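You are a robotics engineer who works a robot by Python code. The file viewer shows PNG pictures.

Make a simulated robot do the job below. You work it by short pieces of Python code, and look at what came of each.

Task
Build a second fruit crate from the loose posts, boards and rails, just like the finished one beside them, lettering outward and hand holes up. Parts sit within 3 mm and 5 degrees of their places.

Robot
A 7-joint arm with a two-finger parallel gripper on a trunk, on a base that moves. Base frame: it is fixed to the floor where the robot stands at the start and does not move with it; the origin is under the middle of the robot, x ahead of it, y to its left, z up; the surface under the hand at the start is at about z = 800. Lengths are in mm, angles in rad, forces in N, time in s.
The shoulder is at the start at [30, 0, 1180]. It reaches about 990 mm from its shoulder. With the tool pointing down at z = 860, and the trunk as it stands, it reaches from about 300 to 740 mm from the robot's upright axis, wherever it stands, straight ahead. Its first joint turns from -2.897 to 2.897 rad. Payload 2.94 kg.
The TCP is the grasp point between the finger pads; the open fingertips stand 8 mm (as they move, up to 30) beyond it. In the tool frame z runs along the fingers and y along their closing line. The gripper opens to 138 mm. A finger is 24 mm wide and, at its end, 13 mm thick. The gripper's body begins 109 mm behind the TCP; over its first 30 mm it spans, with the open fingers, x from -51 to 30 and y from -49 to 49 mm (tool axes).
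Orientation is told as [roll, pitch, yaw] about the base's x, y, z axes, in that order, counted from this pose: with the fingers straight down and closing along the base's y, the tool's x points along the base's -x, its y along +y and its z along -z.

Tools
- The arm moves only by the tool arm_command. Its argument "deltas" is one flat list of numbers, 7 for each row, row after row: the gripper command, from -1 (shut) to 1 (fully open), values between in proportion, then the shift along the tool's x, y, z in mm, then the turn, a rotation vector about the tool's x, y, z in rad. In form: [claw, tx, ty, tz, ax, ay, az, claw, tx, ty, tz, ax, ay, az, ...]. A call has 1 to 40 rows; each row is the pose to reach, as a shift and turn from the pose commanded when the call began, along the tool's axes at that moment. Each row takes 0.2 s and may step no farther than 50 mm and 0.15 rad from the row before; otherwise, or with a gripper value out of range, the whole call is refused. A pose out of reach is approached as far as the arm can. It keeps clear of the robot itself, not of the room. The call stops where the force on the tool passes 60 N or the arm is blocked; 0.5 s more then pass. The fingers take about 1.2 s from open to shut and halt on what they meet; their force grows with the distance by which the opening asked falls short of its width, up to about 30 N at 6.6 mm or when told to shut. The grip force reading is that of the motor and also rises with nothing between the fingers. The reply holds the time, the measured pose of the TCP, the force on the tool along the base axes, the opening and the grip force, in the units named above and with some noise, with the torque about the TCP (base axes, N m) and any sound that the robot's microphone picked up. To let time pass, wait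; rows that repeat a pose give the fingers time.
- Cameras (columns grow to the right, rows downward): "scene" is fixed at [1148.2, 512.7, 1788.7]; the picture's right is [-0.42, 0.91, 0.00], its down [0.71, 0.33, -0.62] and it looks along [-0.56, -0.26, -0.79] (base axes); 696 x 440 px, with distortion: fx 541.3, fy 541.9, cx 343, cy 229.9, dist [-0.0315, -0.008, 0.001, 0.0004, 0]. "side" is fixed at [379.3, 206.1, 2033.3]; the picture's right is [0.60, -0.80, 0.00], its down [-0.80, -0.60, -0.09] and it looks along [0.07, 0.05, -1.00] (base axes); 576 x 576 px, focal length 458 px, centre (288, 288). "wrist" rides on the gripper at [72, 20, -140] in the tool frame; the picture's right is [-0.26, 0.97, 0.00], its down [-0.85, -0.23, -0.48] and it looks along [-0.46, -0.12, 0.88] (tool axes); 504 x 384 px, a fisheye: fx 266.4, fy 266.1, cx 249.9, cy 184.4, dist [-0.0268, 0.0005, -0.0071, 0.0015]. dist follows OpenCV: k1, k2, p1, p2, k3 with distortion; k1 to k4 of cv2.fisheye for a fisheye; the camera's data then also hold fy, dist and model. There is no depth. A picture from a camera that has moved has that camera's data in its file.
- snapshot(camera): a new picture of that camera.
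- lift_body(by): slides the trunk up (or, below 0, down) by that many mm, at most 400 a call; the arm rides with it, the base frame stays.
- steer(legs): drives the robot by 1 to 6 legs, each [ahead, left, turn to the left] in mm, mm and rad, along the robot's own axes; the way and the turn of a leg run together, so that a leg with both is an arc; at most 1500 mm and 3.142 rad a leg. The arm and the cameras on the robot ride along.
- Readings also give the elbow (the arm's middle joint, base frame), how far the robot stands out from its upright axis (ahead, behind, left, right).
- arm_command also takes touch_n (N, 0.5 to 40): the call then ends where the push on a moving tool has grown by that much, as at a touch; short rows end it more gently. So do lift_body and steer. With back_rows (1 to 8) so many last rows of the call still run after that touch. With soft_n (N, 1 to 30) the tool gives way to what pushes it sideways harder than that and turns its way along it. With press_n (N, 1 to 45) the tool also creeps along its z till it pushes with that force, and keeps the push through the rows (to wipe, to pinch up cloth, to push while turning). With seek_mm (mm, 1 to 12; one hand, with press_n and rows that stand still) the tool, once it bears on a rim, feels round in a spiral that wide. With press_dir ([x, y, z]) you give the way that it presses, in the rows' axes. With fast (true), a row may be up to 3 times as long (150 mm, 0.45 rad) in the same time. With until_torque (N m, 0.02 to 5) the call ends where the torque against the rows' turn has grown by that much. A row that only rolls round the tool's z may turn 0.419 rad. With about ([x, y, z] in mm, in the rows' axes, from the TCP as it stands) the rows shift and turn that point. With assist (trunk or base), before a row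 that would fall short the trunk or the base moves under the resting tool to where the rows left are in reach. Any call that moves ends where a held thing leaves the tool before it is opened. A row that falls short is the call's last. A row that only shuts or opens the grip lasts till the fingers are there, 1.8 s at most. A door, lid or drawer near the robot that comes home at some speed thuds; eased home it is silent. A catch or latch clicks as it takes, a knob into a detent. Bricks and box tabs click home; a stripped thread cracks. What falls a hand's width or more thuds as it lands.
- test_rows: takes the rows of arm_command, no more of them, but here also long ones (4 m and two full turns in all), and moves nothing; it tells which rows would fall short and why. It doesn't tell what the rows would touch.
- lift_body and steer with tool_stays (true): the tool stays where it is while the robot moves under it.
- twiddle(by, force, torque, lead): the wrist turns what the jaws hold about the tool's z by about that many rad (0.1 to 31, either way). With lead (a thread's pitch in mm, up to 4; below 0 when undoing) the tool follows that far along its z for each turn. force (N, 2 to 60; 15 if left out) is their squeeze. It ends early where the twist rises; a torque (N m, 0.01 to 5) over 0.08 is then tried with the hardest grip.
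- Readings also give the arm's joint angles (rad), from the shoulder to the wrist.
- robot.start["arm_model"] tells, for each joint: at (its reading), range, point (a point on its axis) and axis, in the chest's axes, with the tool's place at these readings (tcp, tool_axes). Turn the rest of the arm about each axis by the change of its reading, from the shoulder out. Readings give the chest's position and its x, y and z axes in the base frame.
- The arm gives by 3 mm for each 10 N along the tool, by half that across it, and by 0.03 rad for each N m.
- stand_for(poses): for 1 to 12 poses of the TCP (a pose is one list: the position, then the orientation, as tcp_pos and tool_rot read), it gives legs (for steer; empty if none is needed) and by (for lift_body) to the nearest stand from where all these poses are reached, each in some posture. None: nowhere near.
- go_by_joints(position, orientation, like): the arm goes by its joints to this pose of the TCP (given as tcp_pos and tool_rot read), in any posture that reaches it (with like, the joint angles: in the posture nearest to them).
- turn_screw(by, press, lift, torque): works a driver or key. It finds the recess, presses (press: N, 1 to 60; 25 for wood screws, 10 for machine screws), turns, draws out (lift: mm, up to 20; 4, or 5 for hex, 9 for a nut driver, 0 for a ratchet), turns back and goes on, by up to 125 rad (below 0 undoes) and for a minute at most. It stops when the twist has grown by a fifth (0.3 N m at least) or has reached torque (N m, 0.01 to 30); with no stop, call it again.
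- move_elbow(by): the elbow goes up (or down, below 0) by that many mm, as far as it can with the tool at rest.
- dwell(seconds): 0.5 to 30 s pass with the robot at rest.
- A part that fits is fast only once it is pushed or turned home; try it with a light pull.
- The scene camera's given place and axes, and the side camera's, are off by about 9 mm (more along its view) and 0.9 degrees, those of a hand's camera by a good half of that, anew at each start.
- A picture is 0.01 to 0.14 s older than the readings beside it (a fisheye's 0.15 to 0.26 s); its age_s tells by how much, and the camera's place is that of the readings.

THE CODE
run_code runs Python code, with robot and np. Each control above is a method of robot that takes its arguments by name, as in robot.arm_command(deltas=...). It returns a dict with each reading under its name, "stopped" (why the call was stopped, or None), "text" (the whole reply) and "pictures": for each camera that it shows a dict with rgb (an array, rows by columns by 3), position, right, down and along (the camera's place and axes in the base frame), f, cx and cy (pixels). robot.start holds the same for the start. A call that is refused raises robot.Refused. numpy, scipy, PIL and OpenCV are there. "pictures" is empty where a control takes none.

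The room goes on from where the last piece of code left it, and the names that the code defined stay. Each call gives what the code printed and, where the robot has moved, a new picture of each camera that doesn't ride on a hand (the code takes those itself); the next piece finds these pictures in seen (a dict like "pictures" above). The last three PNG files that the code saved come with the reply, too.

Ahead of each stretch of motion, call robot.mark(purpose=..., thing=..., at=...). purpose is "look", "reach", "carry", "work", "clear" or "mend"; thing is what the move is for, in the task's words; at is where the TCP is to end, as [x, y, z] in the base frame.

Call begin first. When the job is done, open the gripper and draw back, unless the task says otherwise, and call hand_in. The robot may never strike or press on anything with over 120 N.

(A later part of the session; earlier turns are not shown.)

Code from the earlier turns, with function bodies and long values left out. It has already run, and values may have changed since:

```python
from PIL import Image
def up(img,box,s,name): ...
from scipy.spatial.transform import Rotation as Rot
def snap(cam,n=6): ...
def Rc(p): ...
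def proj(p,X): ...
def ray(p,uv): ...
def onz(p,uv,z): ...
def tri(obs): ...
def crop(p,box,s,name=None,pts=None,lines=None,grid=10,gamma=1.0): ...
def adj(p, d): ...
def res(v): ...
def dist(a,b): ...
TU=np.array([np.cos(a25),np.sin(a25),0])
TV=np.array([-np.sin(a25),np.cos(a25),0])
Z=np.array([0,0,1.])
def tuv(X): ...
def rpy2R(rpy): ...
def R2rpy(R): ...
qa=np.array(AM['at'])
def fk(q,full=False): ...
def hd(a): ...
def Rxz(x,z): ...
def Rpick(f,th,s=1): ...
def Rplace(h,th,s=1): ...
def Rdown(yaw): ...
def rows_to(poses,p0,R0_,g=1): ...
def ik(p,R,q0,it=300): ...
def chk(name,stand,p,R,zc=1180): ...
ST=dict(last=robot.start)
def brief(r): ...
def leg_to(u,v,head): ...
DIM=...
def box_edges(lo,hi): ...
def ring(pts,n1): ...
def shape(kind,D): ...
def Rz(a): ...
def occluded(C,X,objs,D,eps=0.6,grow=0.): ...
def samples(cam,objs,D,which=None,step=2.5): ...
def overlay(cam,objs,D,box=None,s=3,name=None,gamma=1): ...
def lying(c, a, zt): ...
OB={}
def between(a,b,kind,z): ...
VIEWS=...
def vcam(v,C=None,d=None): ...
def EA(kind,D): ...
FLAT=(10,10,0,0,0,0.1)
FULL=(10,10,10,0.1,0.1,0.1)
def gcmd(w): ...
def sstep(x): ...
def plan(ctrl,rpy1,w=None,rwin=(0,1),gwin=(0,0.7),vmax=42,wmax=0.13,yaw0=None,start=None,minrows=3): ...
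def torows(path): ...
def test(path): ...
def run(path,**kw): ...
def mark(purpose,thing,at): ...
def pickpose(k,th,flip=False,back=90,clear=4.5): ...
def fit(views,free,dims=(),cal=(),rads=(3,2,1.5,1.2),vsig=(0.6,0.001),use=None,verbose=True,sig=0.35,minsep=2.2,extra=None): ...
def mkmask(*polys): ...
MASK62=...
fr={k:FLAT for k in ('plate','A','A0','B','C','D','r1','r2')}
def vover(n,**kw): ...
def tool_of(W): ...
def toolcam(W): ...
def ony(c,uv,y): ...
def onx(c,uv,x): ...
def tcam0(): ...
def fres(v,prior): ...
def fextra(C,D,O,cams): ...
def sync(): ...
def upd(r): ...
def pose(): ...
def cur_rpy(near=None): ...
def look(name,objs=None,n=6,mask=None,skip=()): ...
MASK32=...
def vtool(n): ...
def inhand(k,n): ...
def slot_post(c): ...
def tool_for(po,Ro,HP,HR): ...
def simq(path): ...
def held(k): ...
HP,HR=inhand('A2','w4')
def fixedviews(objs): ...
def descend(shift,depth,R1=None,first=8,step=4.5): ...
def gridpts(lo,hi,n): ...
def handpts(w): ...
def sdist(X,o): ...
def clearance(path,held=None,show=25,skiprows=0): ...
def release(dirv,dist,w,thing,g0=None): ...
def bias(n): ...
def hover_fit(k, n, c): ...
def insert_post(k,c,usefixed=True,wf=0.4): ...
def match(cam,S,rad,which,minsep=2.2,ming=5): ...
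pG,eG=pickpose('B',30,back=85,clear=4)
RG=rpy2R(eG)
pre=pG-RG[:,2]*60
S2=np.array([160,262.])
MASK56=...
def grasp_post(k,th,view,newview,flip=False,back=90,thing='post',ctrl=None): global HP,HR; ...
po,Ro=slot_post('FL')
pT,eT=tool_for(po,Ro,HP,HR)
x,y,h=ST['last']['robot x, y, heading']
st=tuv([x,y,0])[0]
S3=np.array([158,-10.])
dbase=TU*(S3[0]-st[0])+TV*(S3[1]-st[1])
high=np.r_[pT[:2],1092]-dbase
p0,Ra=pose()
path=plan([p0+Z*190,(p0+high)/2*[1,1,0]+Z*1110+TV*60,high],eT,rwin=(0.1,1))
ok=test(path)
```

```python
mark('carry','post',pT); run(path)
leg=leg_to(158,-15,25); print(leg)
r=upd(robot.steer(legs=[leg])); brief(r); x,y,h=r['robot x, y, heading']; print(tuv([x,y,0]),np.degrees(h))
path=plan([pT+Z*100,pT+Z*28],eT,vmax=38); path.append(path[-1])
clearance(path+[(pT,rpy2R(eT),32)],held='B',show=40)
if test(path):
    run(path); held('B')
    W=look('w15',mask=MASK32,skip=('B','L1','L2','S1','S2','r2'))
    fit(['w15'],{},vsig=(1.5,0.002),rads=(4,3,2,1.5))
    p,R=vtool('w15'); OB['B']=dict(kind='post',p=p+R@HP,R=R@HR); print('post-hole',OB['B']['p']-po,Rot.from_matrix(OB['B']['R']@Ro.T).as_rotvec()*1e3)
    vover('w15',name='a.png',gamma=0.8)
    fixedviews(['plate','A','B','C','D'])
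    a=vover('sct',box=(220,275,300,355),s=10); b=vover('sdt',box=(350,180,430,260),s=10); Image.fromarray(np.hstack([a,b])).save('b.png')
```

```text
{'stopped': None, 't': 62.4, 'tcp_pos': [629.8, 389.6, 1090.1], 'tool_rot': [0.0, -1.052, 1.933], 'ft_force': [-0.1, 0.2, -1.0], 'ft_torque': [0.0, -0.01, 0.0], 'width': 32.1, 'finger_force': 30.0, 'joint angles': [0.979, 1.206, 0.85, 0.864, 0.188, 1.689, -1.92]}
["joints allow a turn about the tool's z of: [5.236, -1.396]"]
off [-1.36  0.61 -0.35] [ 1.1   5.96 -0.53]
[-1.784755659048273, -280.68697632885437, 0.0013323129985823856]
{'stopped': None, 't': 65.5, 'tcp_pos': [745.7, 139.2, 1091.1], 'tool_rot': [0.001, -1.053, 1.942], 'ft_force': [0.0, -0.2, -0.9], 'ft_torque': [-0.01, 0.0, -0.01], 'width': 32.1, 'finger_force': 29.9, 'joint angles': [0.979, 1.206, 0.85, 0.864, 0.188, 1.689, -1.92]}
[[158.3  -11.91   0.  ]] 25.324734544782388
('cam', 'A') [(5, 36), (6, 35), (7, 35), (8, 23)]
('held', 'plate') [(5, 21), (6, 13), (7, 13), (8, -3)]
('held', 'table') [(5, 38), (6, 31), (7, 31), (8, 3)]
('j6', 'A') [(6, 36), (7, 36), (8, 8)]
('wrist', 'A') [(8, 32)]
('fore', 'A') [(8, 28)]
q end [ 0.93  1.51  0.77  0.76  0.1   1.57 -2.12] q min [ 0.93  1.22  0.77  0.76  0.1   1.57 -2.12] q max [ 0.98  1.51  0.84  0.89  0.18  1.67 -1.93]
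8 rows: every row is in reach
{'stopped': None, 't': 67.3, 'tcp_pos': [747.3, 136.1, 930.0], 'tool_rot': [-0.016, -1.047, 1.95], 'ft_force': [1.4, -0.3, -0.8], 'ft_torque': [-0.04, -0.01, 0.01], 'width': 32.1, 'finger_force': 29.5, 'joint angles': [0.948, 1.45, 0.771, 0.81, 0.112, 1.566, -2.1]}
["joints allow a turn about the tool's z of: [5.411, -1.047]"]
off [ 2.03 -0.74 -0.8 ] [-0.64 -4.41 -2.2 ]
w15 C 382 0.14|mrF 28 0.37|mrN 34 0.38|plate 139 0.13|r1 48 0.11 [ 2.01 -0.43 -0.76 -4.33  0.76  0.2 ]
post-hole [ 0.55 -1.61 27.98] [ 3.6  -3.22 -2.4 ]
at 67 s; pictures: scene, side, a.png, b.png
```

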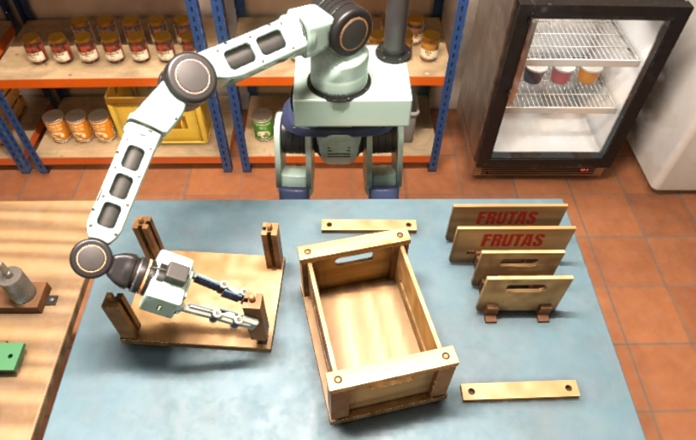

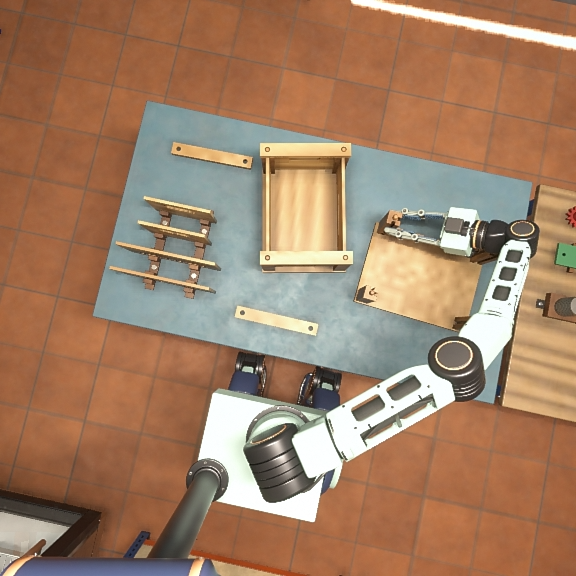

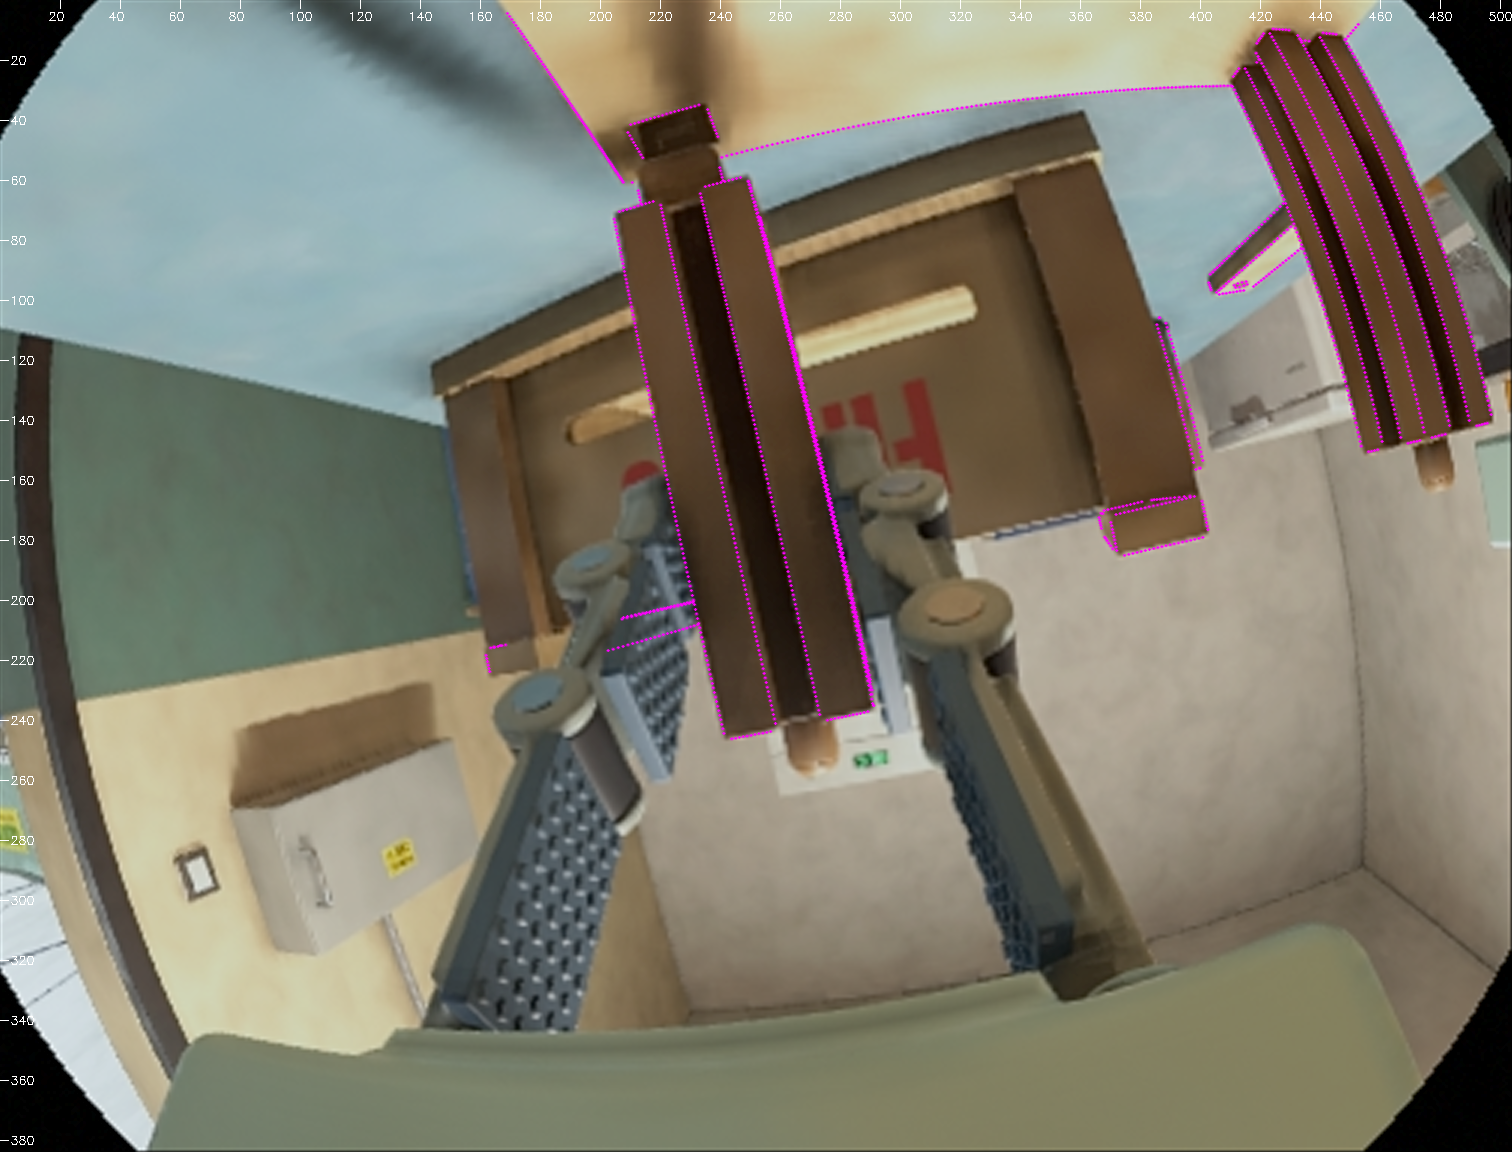

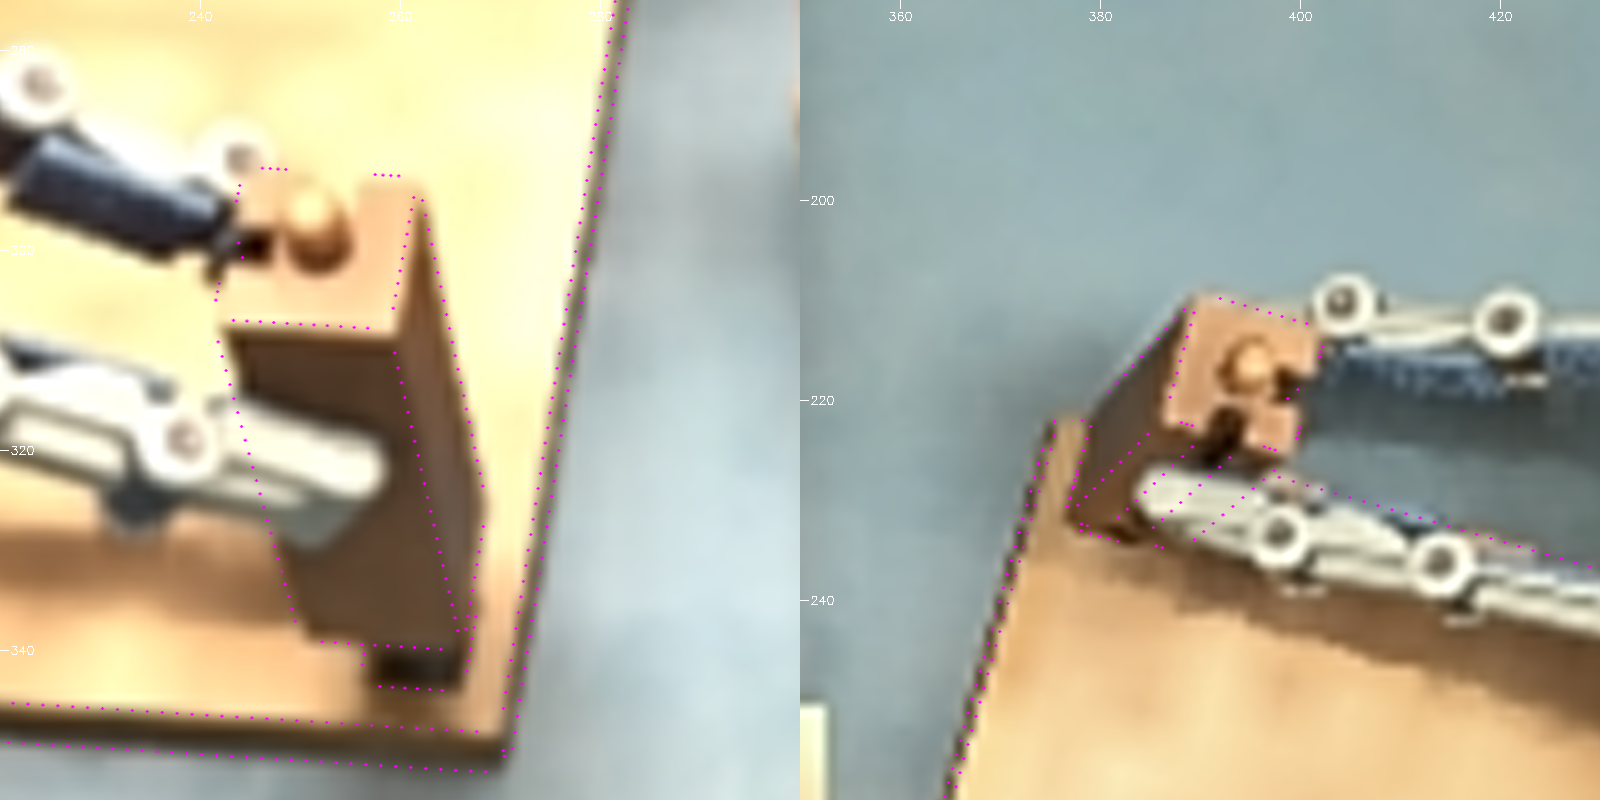

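```python
def cyl(c,ax,r,a,b):
    u=np.cross(ax,[0.3,0.2,1]); u/=np.linalg.norm(u); v=np.cross(ax,u); t=np.linspace(0,2*np.pi,30)[:,None]
    return [c+ax*s+r*(u*np.cos(t)+v*np.sin(t)) for s in (a,b)]
_,_,ps,ax=fk(qa,True); c=ps[5]+Z*1180
L=cyl(c,ax[5],42,-50,45)
cam=vcam(VIEWS['sd0']); a=crop(cam,(385,350,505,470),6,lines=[proj(cam,l) for l in L],pts=proj(cam,[c]))
r=ST['last']; o=np.array(r['chest position']); Rb=np.array(r['chest axes']).T
_,_,ps,ax=fk(np.array(r['joint angles']),True); c=Rb@ps[5]+o; a6=Rb@ax[5]; print(tuv(c),a6,tuv(OB['A']['p']))
L=cyl(c,a6,42,-50,45); print([l[:,2].min() for l in L])
cam=vcam(VIEWS['sct']); b=crop(cam,(55,215,175,335),6,lines=[proj(cam,l) for l in L],pts=proj(cam,[c]))
Image.fromarray(np.hstack([a,b])).save('a.png')
print(sdist(np.vstack(L)-Z*28,OB['A']).min())
```

```text
[[ 716.53 -427.68 1065.79]] [0.31 0.58 0.75] [[ 716.49 -435.25  818.25]]
[np.float64(1000.6534943840336), np.float64(1072.095928720727)]
20.928128381723212
at 67 s; pictures: a.png
```

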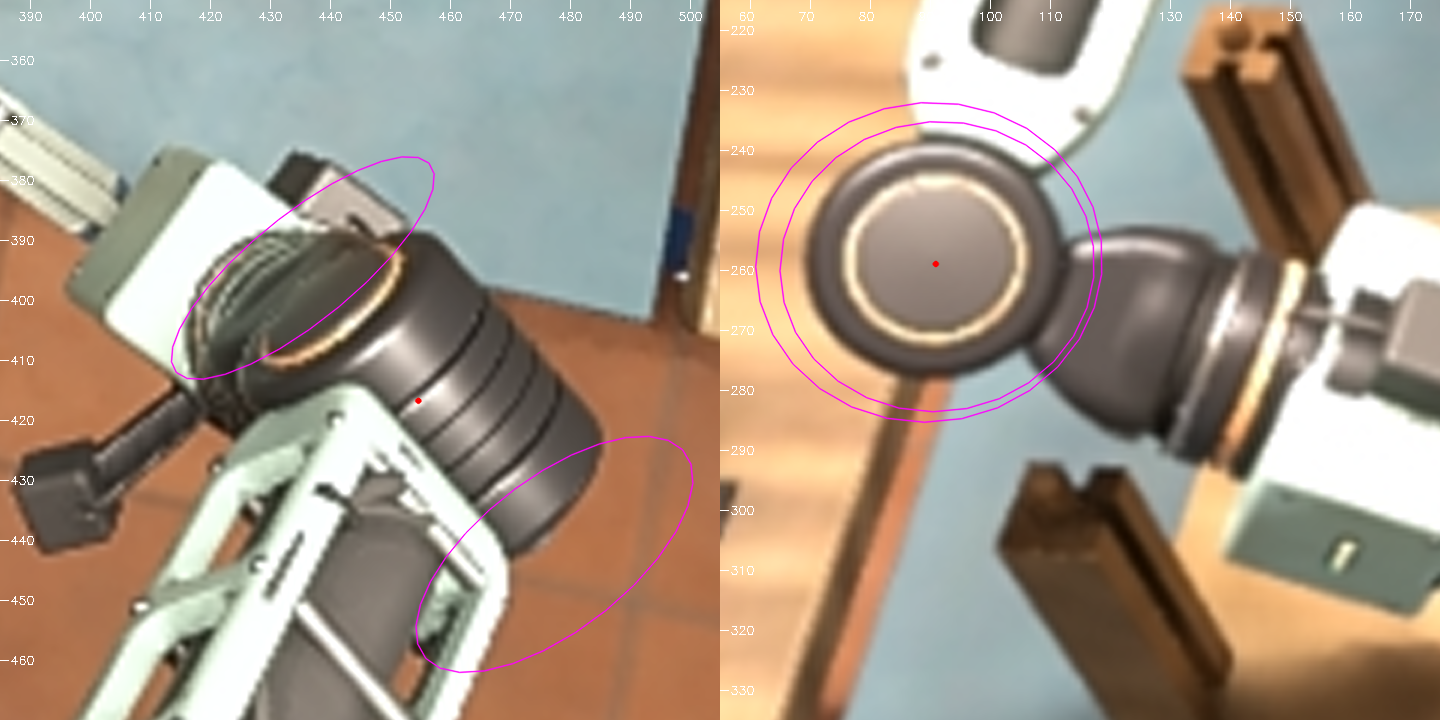

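```python
d=insert_post('B','FL')
W=look('tmp',mask=MASK32); held('B'); vover('tmp',box=(160,0,330,120),s=9,name='a.png',gamma=0.6); del VIEWS['tmp']
```

```text
wrist [ 0.55 -1.61 27.98] fixed [ 0.37 -1.08 26.31]
{'stopped': None, 't': 69.2, 'tcp_pos': [747.1, 138.4, 903.9], 'tool_rot': [-0.012, -1.048, 1.953], 'ft_force': [0.8, -1.1, 6.9], 'ft_torque': [0.09, -0.11, -0.09], 'width': 32.1, 'finger_force': 29.7, 'joint angles': [0.92, 1.513, 0.759, 0.742, 0.101, 1.58, -2.122]}
["joints allow a turn about the tool's z of: [5.411, -1.047]"]
off [-1.01  1.3   3.97] [4.11 1.53 4.96]
went down 26.342558073530313 of 27.313847273614826
at 69 s; pictures: scene, side, a.png
```

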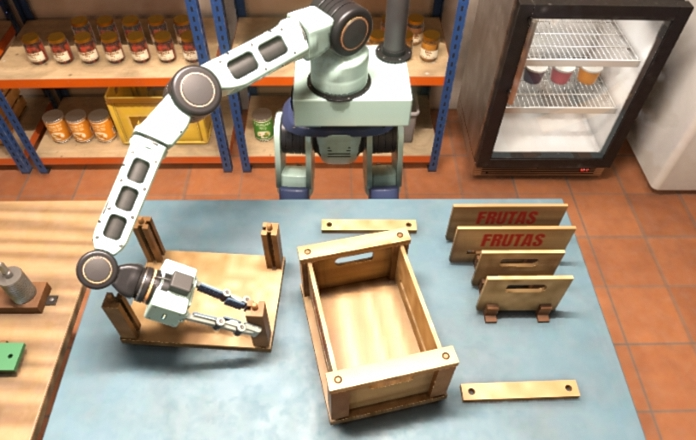

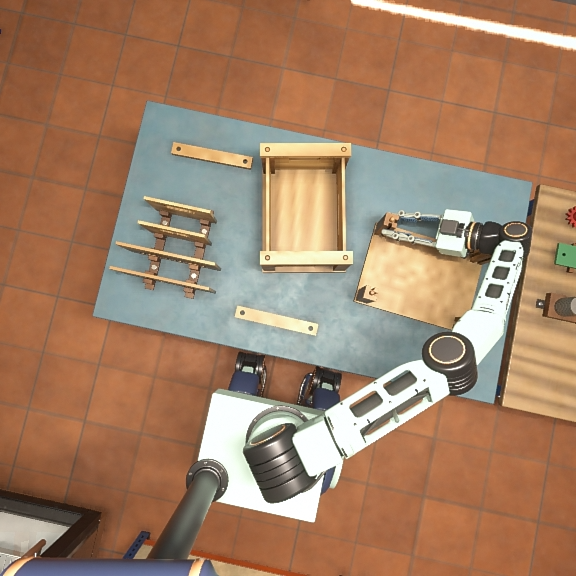

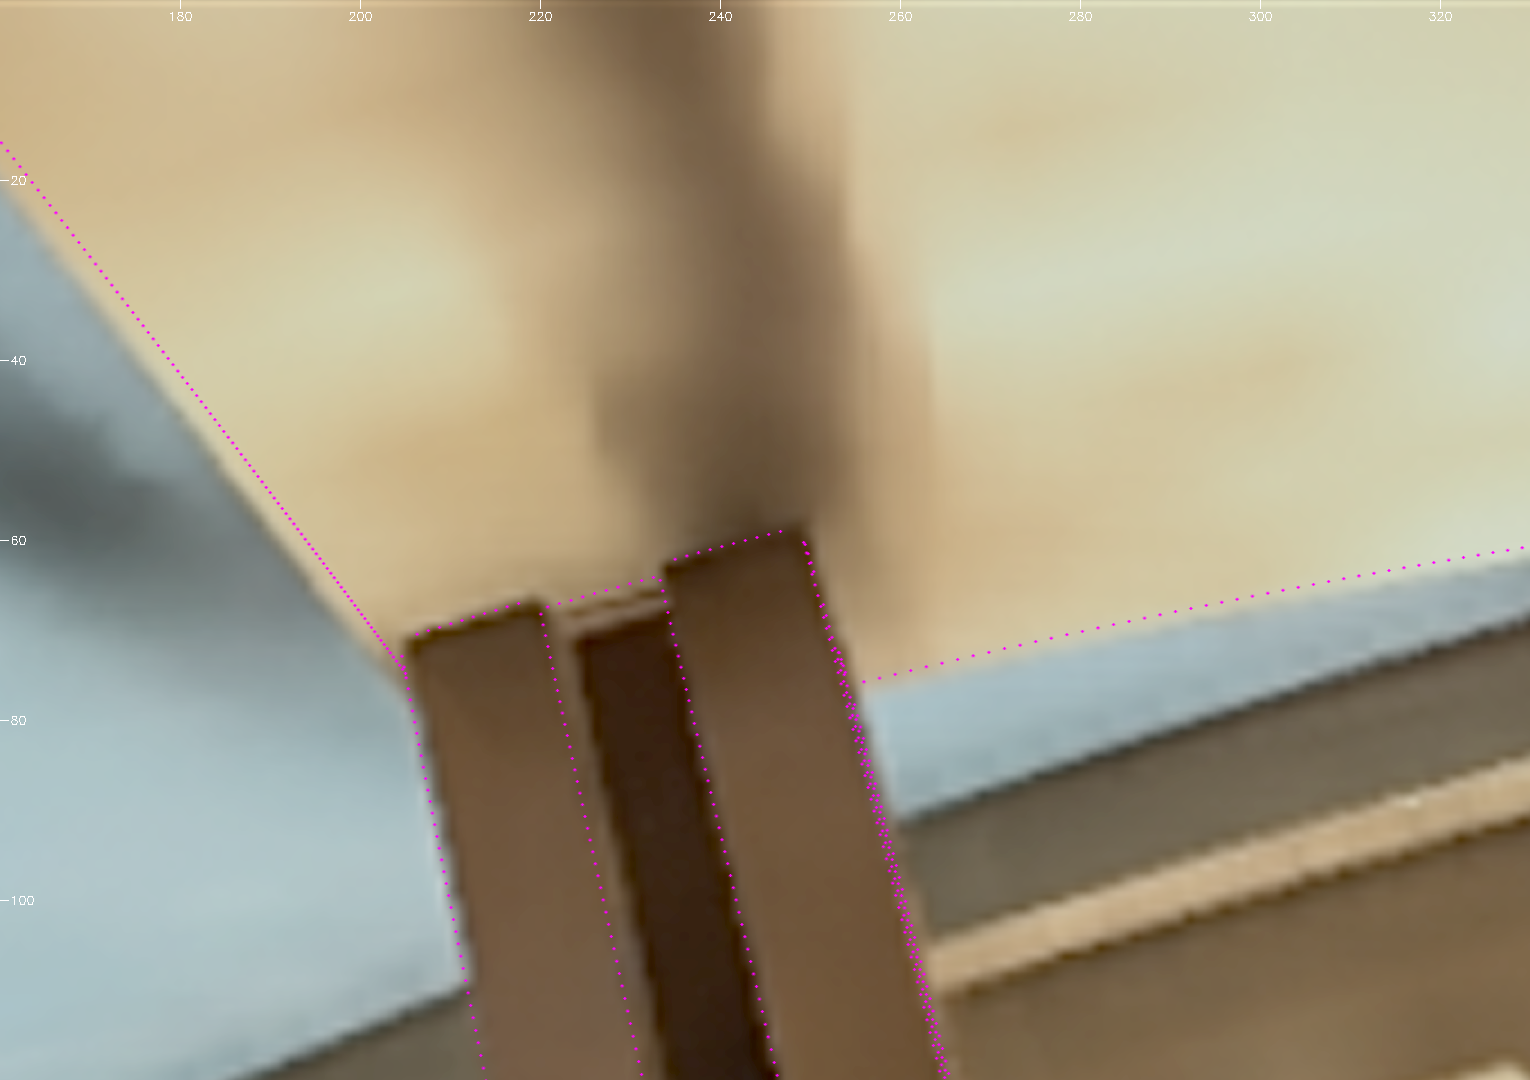

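```python
OB['B']=dict(kind='post',p=po.copy(),R=Ro.copy())
p0,Ra=pose(); e0=cur_rpy(); ST['g']=52
dv=-Ra[:,2]*0.45+Z; dv/=np.linalg.norm(dv)
def handpts(w):
    tip=30 if w<65 else 30-22*((w-32)/106)**2; G={}; f=[]
    for s in (-1,1):
        f.append(gridpts((-12,s*w/2,tip-75),(12,s*(w/2+13),tip),(3,2,8)))
        f.append(gridpts((-15,s*(w/2+5),tip-48),(15,s*(w/2+22),tip-30),(2,2,2)))
        f.append(gridpts((-16,s*(w/2+5),tip-92),(16,s*(w/2+26),tip-72),(2,2,2)))
        for t in np.linspace(0,1,5): f.append(gridpts((-14,s*((w/2+22)*(1-t)+42*t),(tip-85)*(1-t)-109*t),(14,s*((w/2+22)*(1-t)+42*t),(tip-85)*(1-t)-109*t),(2,1,1)))
    G['fing']=(np.vstack(f),0); G['body']=(gridpts((-51,-49,-175),(30,49,-109),(6,7,5)),0)
    G['cam']=(np.array([[80,22,-150.],[55,14,-180]]),24); G['wrist']=(np.array([[0,0,-190.],[0,0,-215],[0,0,-240]]),42); G['j6']=(np.array([[0,0,-272.]]),55)
    return G
clearance([(p0,Ra,52)]+plan([p0+dv*85],e0,vmax=32),show=30)
release(dv,85,52,'post')
crop(VIEWS['w14']['img'],(330,30,504,150),8,'a.png',gamma=0.55)
crop(VIEWS['w12']['img'],(195,100,295,220),10,'b.png',gamma=0.8)
crop(VIEWS['w13']['img'],(245,0,480,150),6.5,'c.png',gamma=0.6)
```

```text
('fing', 'B') [(0, 9), (1, 9), (2, 9), (3, 9), (4, 19), (5, 25)]
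('cam', 'A') [(0, 25), (1, 25), (2, 27), (3, 29)]
('fore', 'A') [(0, 29)]
q end [ 0.94  1.4   0.78  0.72  0.13  1.69 -2.05] q min [ 0.92  1.4   0.76  0.72  0.1   1.57 -2.12] q max [ 0.94  1.51  0.78  0.75  0.13  1.69 -2.05]
{'stopped': None, 't': 71.8, 'tcp_pos': [757.4, 113.1, 981.2], 'tool_rot': [-0.002, -1.048, 1.944], 'ft_force': [0.1, -0.7, -0.8], 'ft_torque': [0.04, -0.04, 0.0], 'width': 51.8, 'finger_force': 0.0, 'joint angles': [0.944, 1.403, 0.778, 0.717, 0.129, 1.689, -2.051]}
["joints allow a turn about the tool's z of: [5.236, -1.047]"]
off [-0.47 -1.55 -2.47] [-4.26  2.05 -3.15]
at 72 s; pictures: scene, side, a.png, b.png, c.png
```

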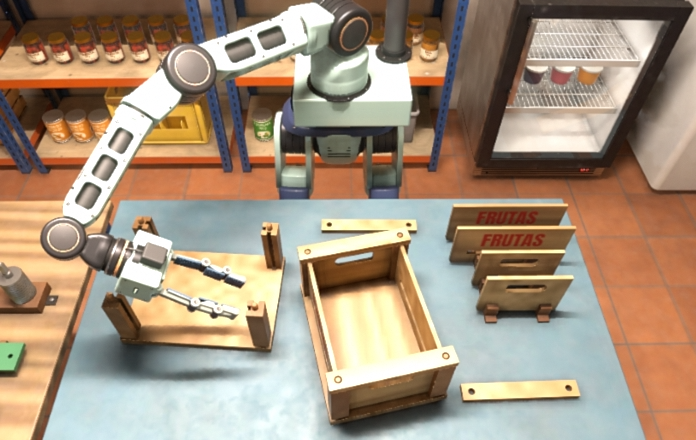

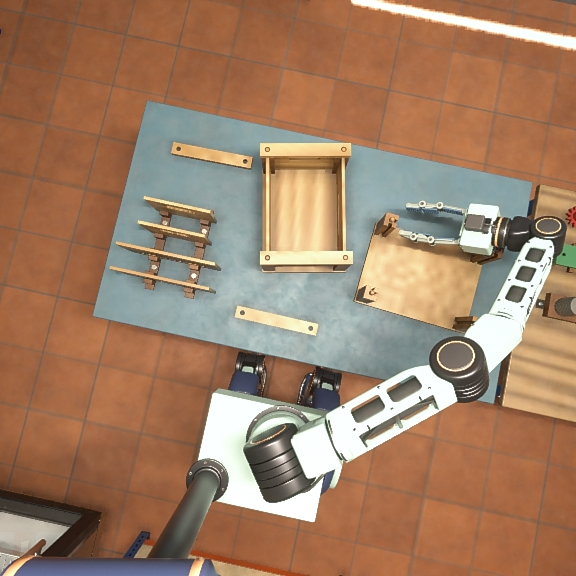

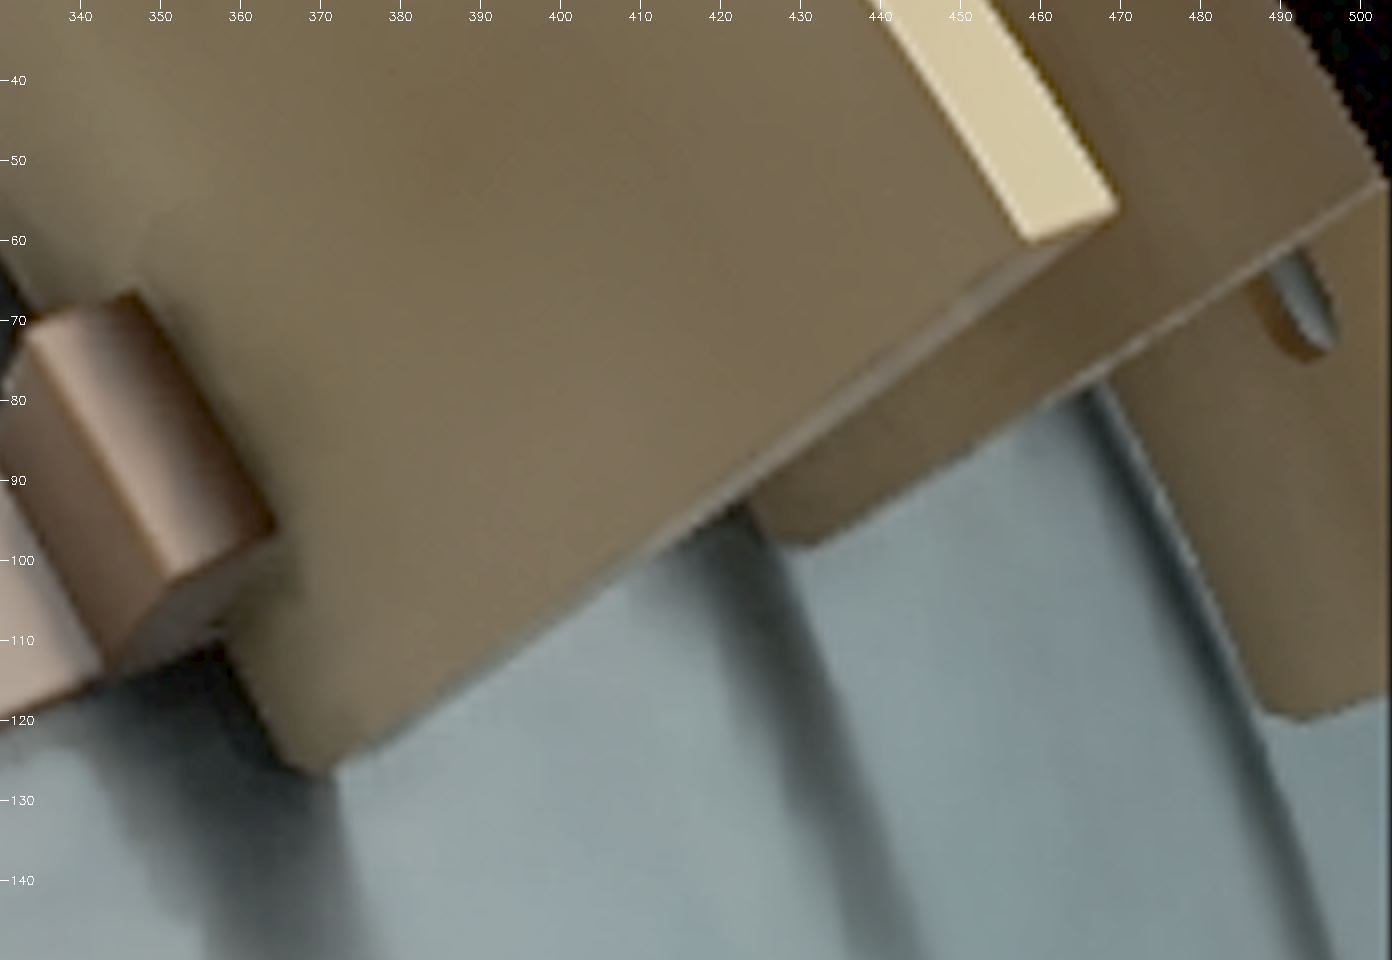

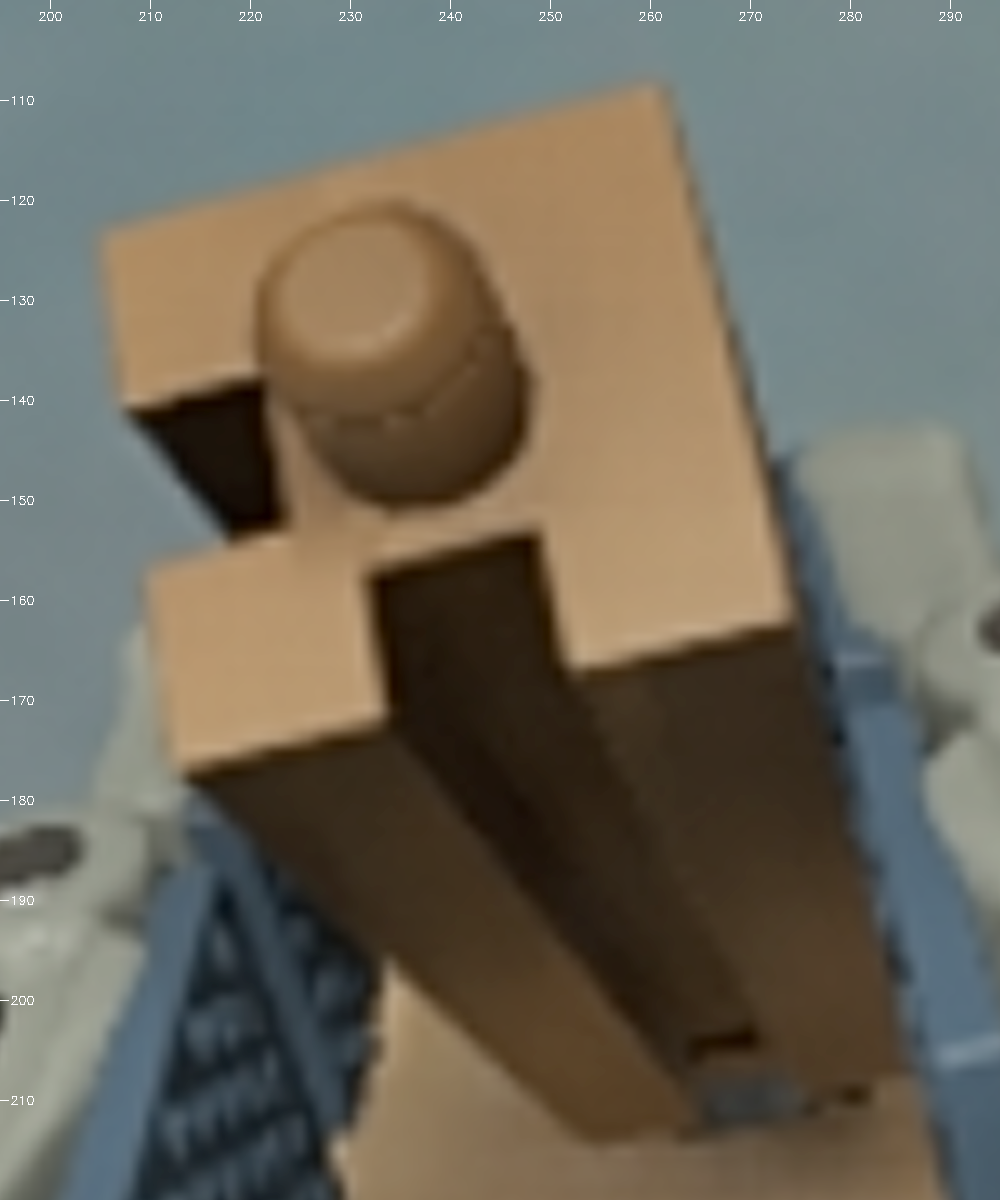

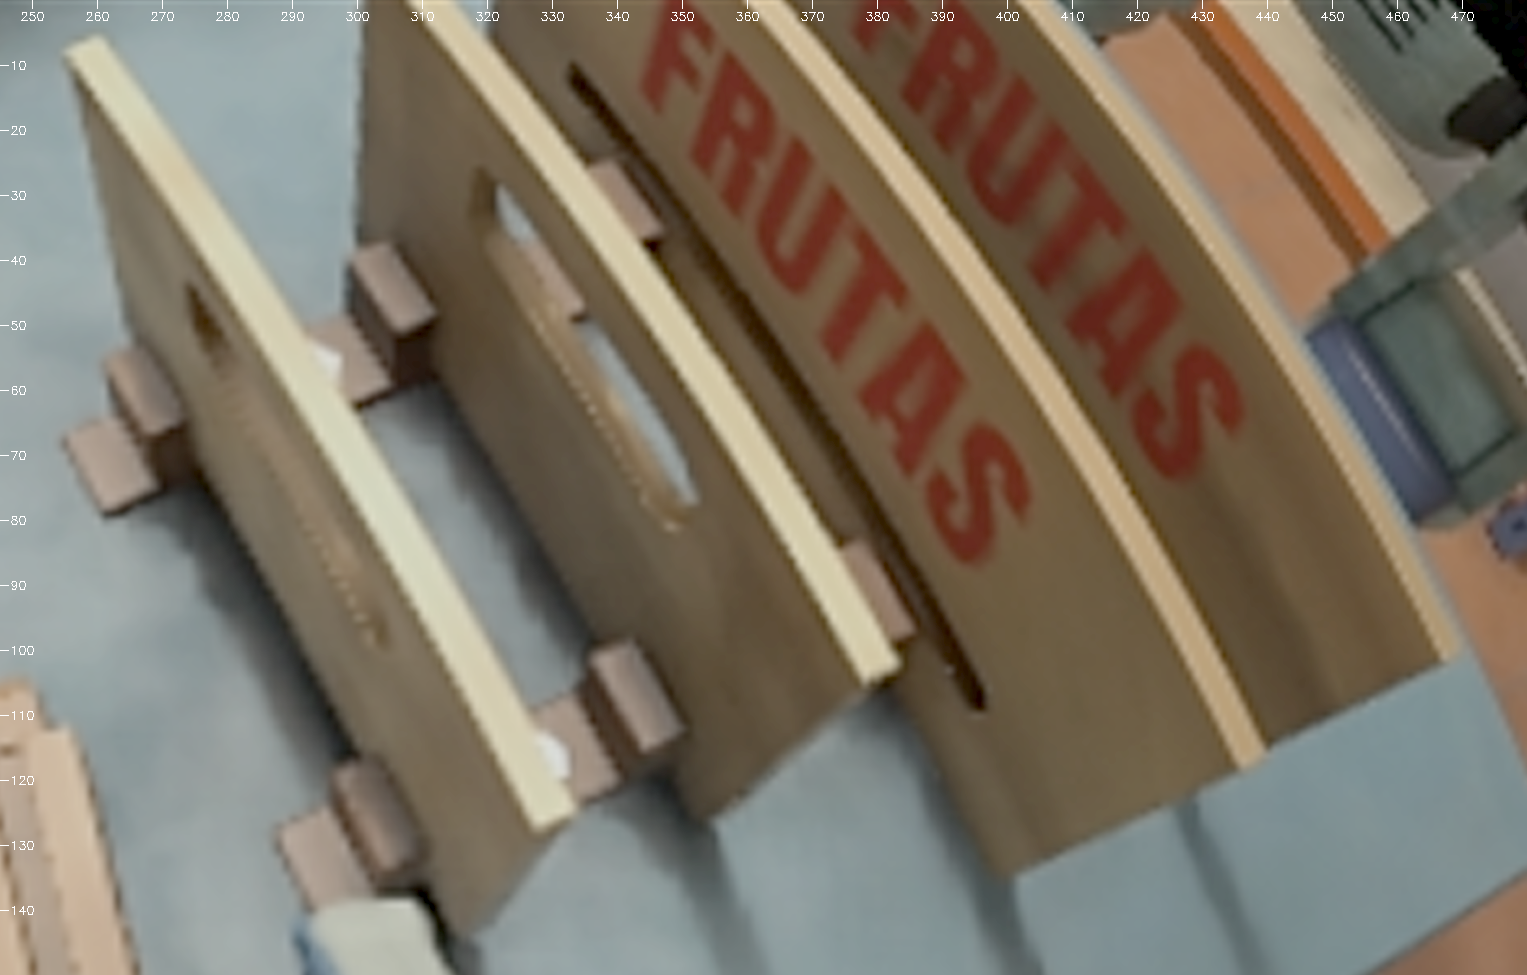

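```python
def boardpick(k,yawdeg,depth,offx=0):
    o=OB[k]; ax=o['R'][:,0]; a=np.arctan2(ax[1],ax[0]); a+=np.pi*np.round((np.radians(yawdeg)-a)/np.pi)
    e=np.array([0,0,a]); R=rpy2R(e); p=o['p']+o['R'][:,2]*(DIM['bH']-depth+30)+R[:,0]*offx
    return p,e
pG,eG=boardpick('L2',115,40,20); pre=pG+Z*55; print(pG,tuv(pG),eG)
p0,Ra=pose()
path=plan([p0+Z*75,(p0+pre)/2*[1,1,0]+Z*1050,pre+Z*75,pre],eG,w=34,rwin=(0.03,0.85)); path.append(path[-1])
clearance(path+[(pG,rpy2R(eG),34)],show=35)
if test(path):
    mark('reach','long board',pG); run(path)
    W=look('w16',mask=MASK32,skip=('A','B','C','D','plate'))
    fit(['w16'],{},vsig=(1.5,0.002),rads=(4,3,2,1.5)); vover('w16',name='a.png',gamma=0.8); print(bias('w16'))
```

```text
[349.99 529.67 915.75] [[541.05 332.13 915.75]] [0.   0.   2.01]
('fing', 'B') [(0, 32)]
('fing', 'L2') [(16, 27), (17, 20), (18, 20), (19, 13)]
('fing', 'L1') [(17, 32), (18, 32), (19, 19)]
('fing', 'S1') [(17, 32), (18, 32), (19, 19)]
q end [-0.38  0.73  0.51  1.8  -0.51  0.74 -0.4 ] q min [-0.38  0.41  0.51  0.81 -0.51  0.74 -2.03] q max [ 1.02  1.34  0.85  2.    0.13  1.65 -0.4 ]
19 rows: every row is in reach
{'stopped': None, 't': 75.8, 'tcp_pos': [349.1, 530.7, 967.7], 'tool_rot': [-0.005, -0.003, 2.006], 'ft_force': [0.4, -0.8, 0.2], 'ft_torque': [0.0, 0.0, 0.01], 'width': 34.4, 'finger_force': 0.0, 'joint angles': [-0.358, 0.634, 0.548, 1.791, -0.433, 0.834, -0.452]}
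["joints allow a turn about the tool's z of: [4.538, -2.967]"]
off [-0.36  2.55 -1.72] [ 2.09 -2.19  2.32]
w16 L1 214 0.34|L2 318 0.48|S1 141 0.21|S2 155 0.11|r2 198 0.08 [ 0.84  0.29 -0.98  2.03 -0.95  0.69]
[-0.6  -0.61  0.83]
at 76 s; pictures: scene, side, a.png
```

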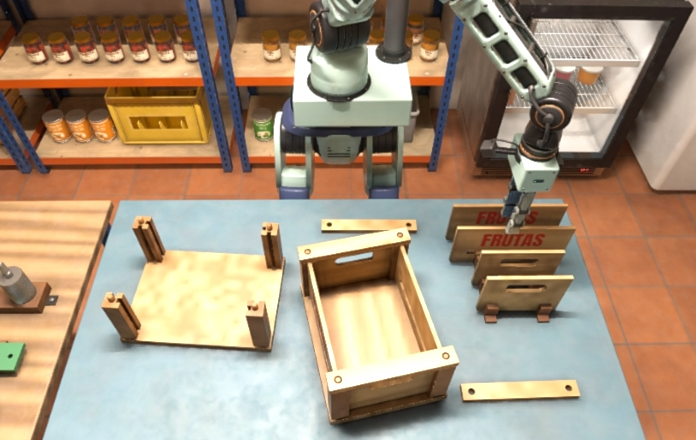

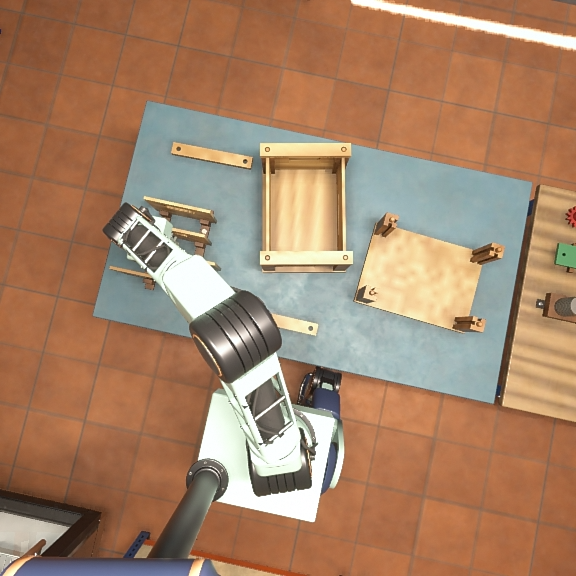

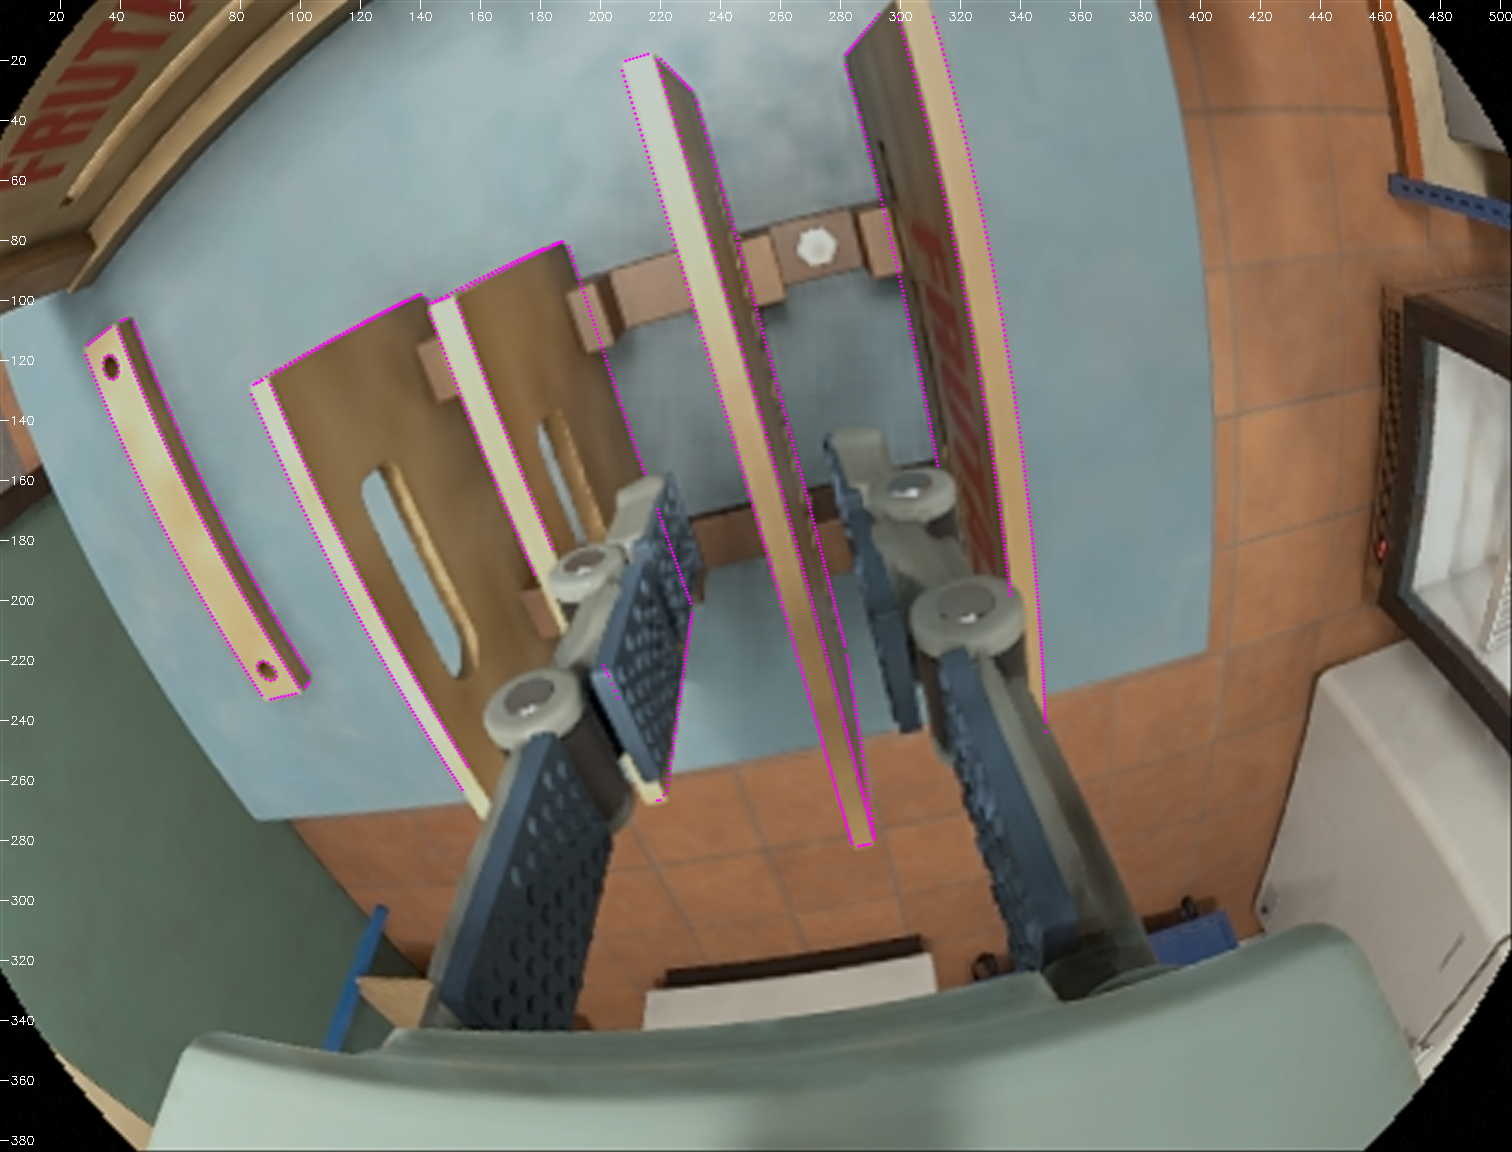

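```python
BRD=['L1','L2','S1','S2']
VIEWS['w14']['skip']=('mrN','mrF','S1','L2','L1')
fit(['sc0','sd0','w13','w14','w16'],dict({k:FULL for k in BRD},r2=FLAT,Bg=FLAT),dims=['bL','bS','bH','bT'],rads=(1.5,1.2),vsig=(1.2,0.002))
def grasp_board(k,yawdeg,depth,offx,view,thing):
    pG,eG=boardpick(k,yawdeg,depth,offx); p=pG-bias(view); R=rpy2R(eG)
    path=plan([p+Z*25,p],eG,rwin=(0,0.5),vmax=26)+[(p,R,0),(p,R,0)]
    clearance(path[:-2],show=15)
    if test(path): mark('reach',thing,p); run(path)
grasp_board('L2',115,40,20,'w16','long board')
W=look('w17',skip=('A','B','C','D','plate')); VIEWS['w17']['d']=VIEWS['w16']['d'].copy(); vover('w17',name='a.png',gamma=0.8);
```

```text
sc0 A0 154 0.26|B0 134 0.15|C0 154 0.24|D0 92 0.17|L1 104 0.11|L2 114 0.19|S1 84 0.13|S2 111 0.26|mrF 169 0.28|mrN 156 0.24|plate 264 0.19|r1 115 0.24|r2 169 0.24 
sd0 A0 132 0.12|B0 63 0.09|C0 66 0.17|D0 96 0.12|L1 51 0.10|L2 121 0.09|S1 94 0.09|S2 87 0.15|mrF 72 0.05|mrN 73 0.06|plate 129 0.09|r1 98 0.09|r2 62 0.12 
w13 B0 121 0.28|L1 81 0.17|L2 124 0.06|S1 138 0.10|S2 171 0.10|mrF 40 0.06|r2 64 0.10 [ 1.14 -3.34 -0.2  -1.34 -0.49 -1.16]
w14 Bg 261 0.31|S2 93 0.12|r2 283 0.07 [ 0.07 -1.2   0.44 -2.06  3.58 -2.58]
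w16 L1 209 0.12|L2 318 0.17|S1 138 0.13|S2 168 0.12|r2 198 0.09 [ 0.73 -0.07 -1.03  2.18 -1.06  0.01]
{'bL': (247.65, 0.24), 'bS': (167.89, 0.17), 'bH': (117.35, 0.29), 'bT': (7.48, 0.06)}
L1 [285.4  521.75 808.8 ] yaw 114.87 z-axis [-0.0006, 0.0005, 1.0] +- [0.2  0.23 0.4  2.41 1.61 1.3 ]
L2 [341.75 548.13 808.67] yaw 114.87 z-axis [-0.0002, -0.0037, 1.0] +- [0.17 0.19 0.32 1.92 1.65 0.79]
S1 [397.97 573.66 809.1 ] yaw 114.81 z-axis [0.0001, 0.0007, 1.0] +- [0.14 0.2  0.3  1.91 1.55 1.16]
S2 [454.19 600.18 809.06] yaw 114.97 z-axis [-0.0016, -0.0011, 1.0] +- [0.13 0.14 0.3  1.44 1.34 1.13]
r2 [628.25 649.44 800.68] yaw 116.27 z-axis [0.0, 0.0, 1.0] +- [0.1  0.11 0.93]
Bg [521.01 636.15 816.43] yaw -76.96 z-axis [-0.2256, 0.9742, 0.0] +- [0.14 0.13 1.28]
('fing', 'L2') [(0, 14), (1, 13), (2, 12), (3, 12), (4, 12)]
q end [-0.4   0.73  0.49  1.8  -0.49  0.74 -0.41] q min [-0.4   0.65  0.49  1.79 -0.49  0.74 -0.45] q max [-0.36  0.73  0.54  1.8  -0.44  0.83 -0.41]
7 rows: every row is in reach
{'stopped': None, 't': 78.0, 'tcp_pos': [351.6, 528.2, 915.0], 'tool_rot': [-0.002, -0.002, 2.008], 'ft_force': [-0.9, 0.7, -0.7], 'ft_torque': [-0.01, 0.01, 0.0], 'width': 7.6, 'finger_force': 30.2, 'joint angles': [-0.394, 0.724, 0.49, 1.813, -0.49, 0.724, -0.41]}
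['mean force: [0.02, 0.01, -0.61]', "joints allow a turn about the tool's z of: [4.538, -2.967]"]
off [ 0.82 -2.48  0.31] [ 2.12 -1.59  0.83]
at 78 s; pictures: scene, side, a.png
```

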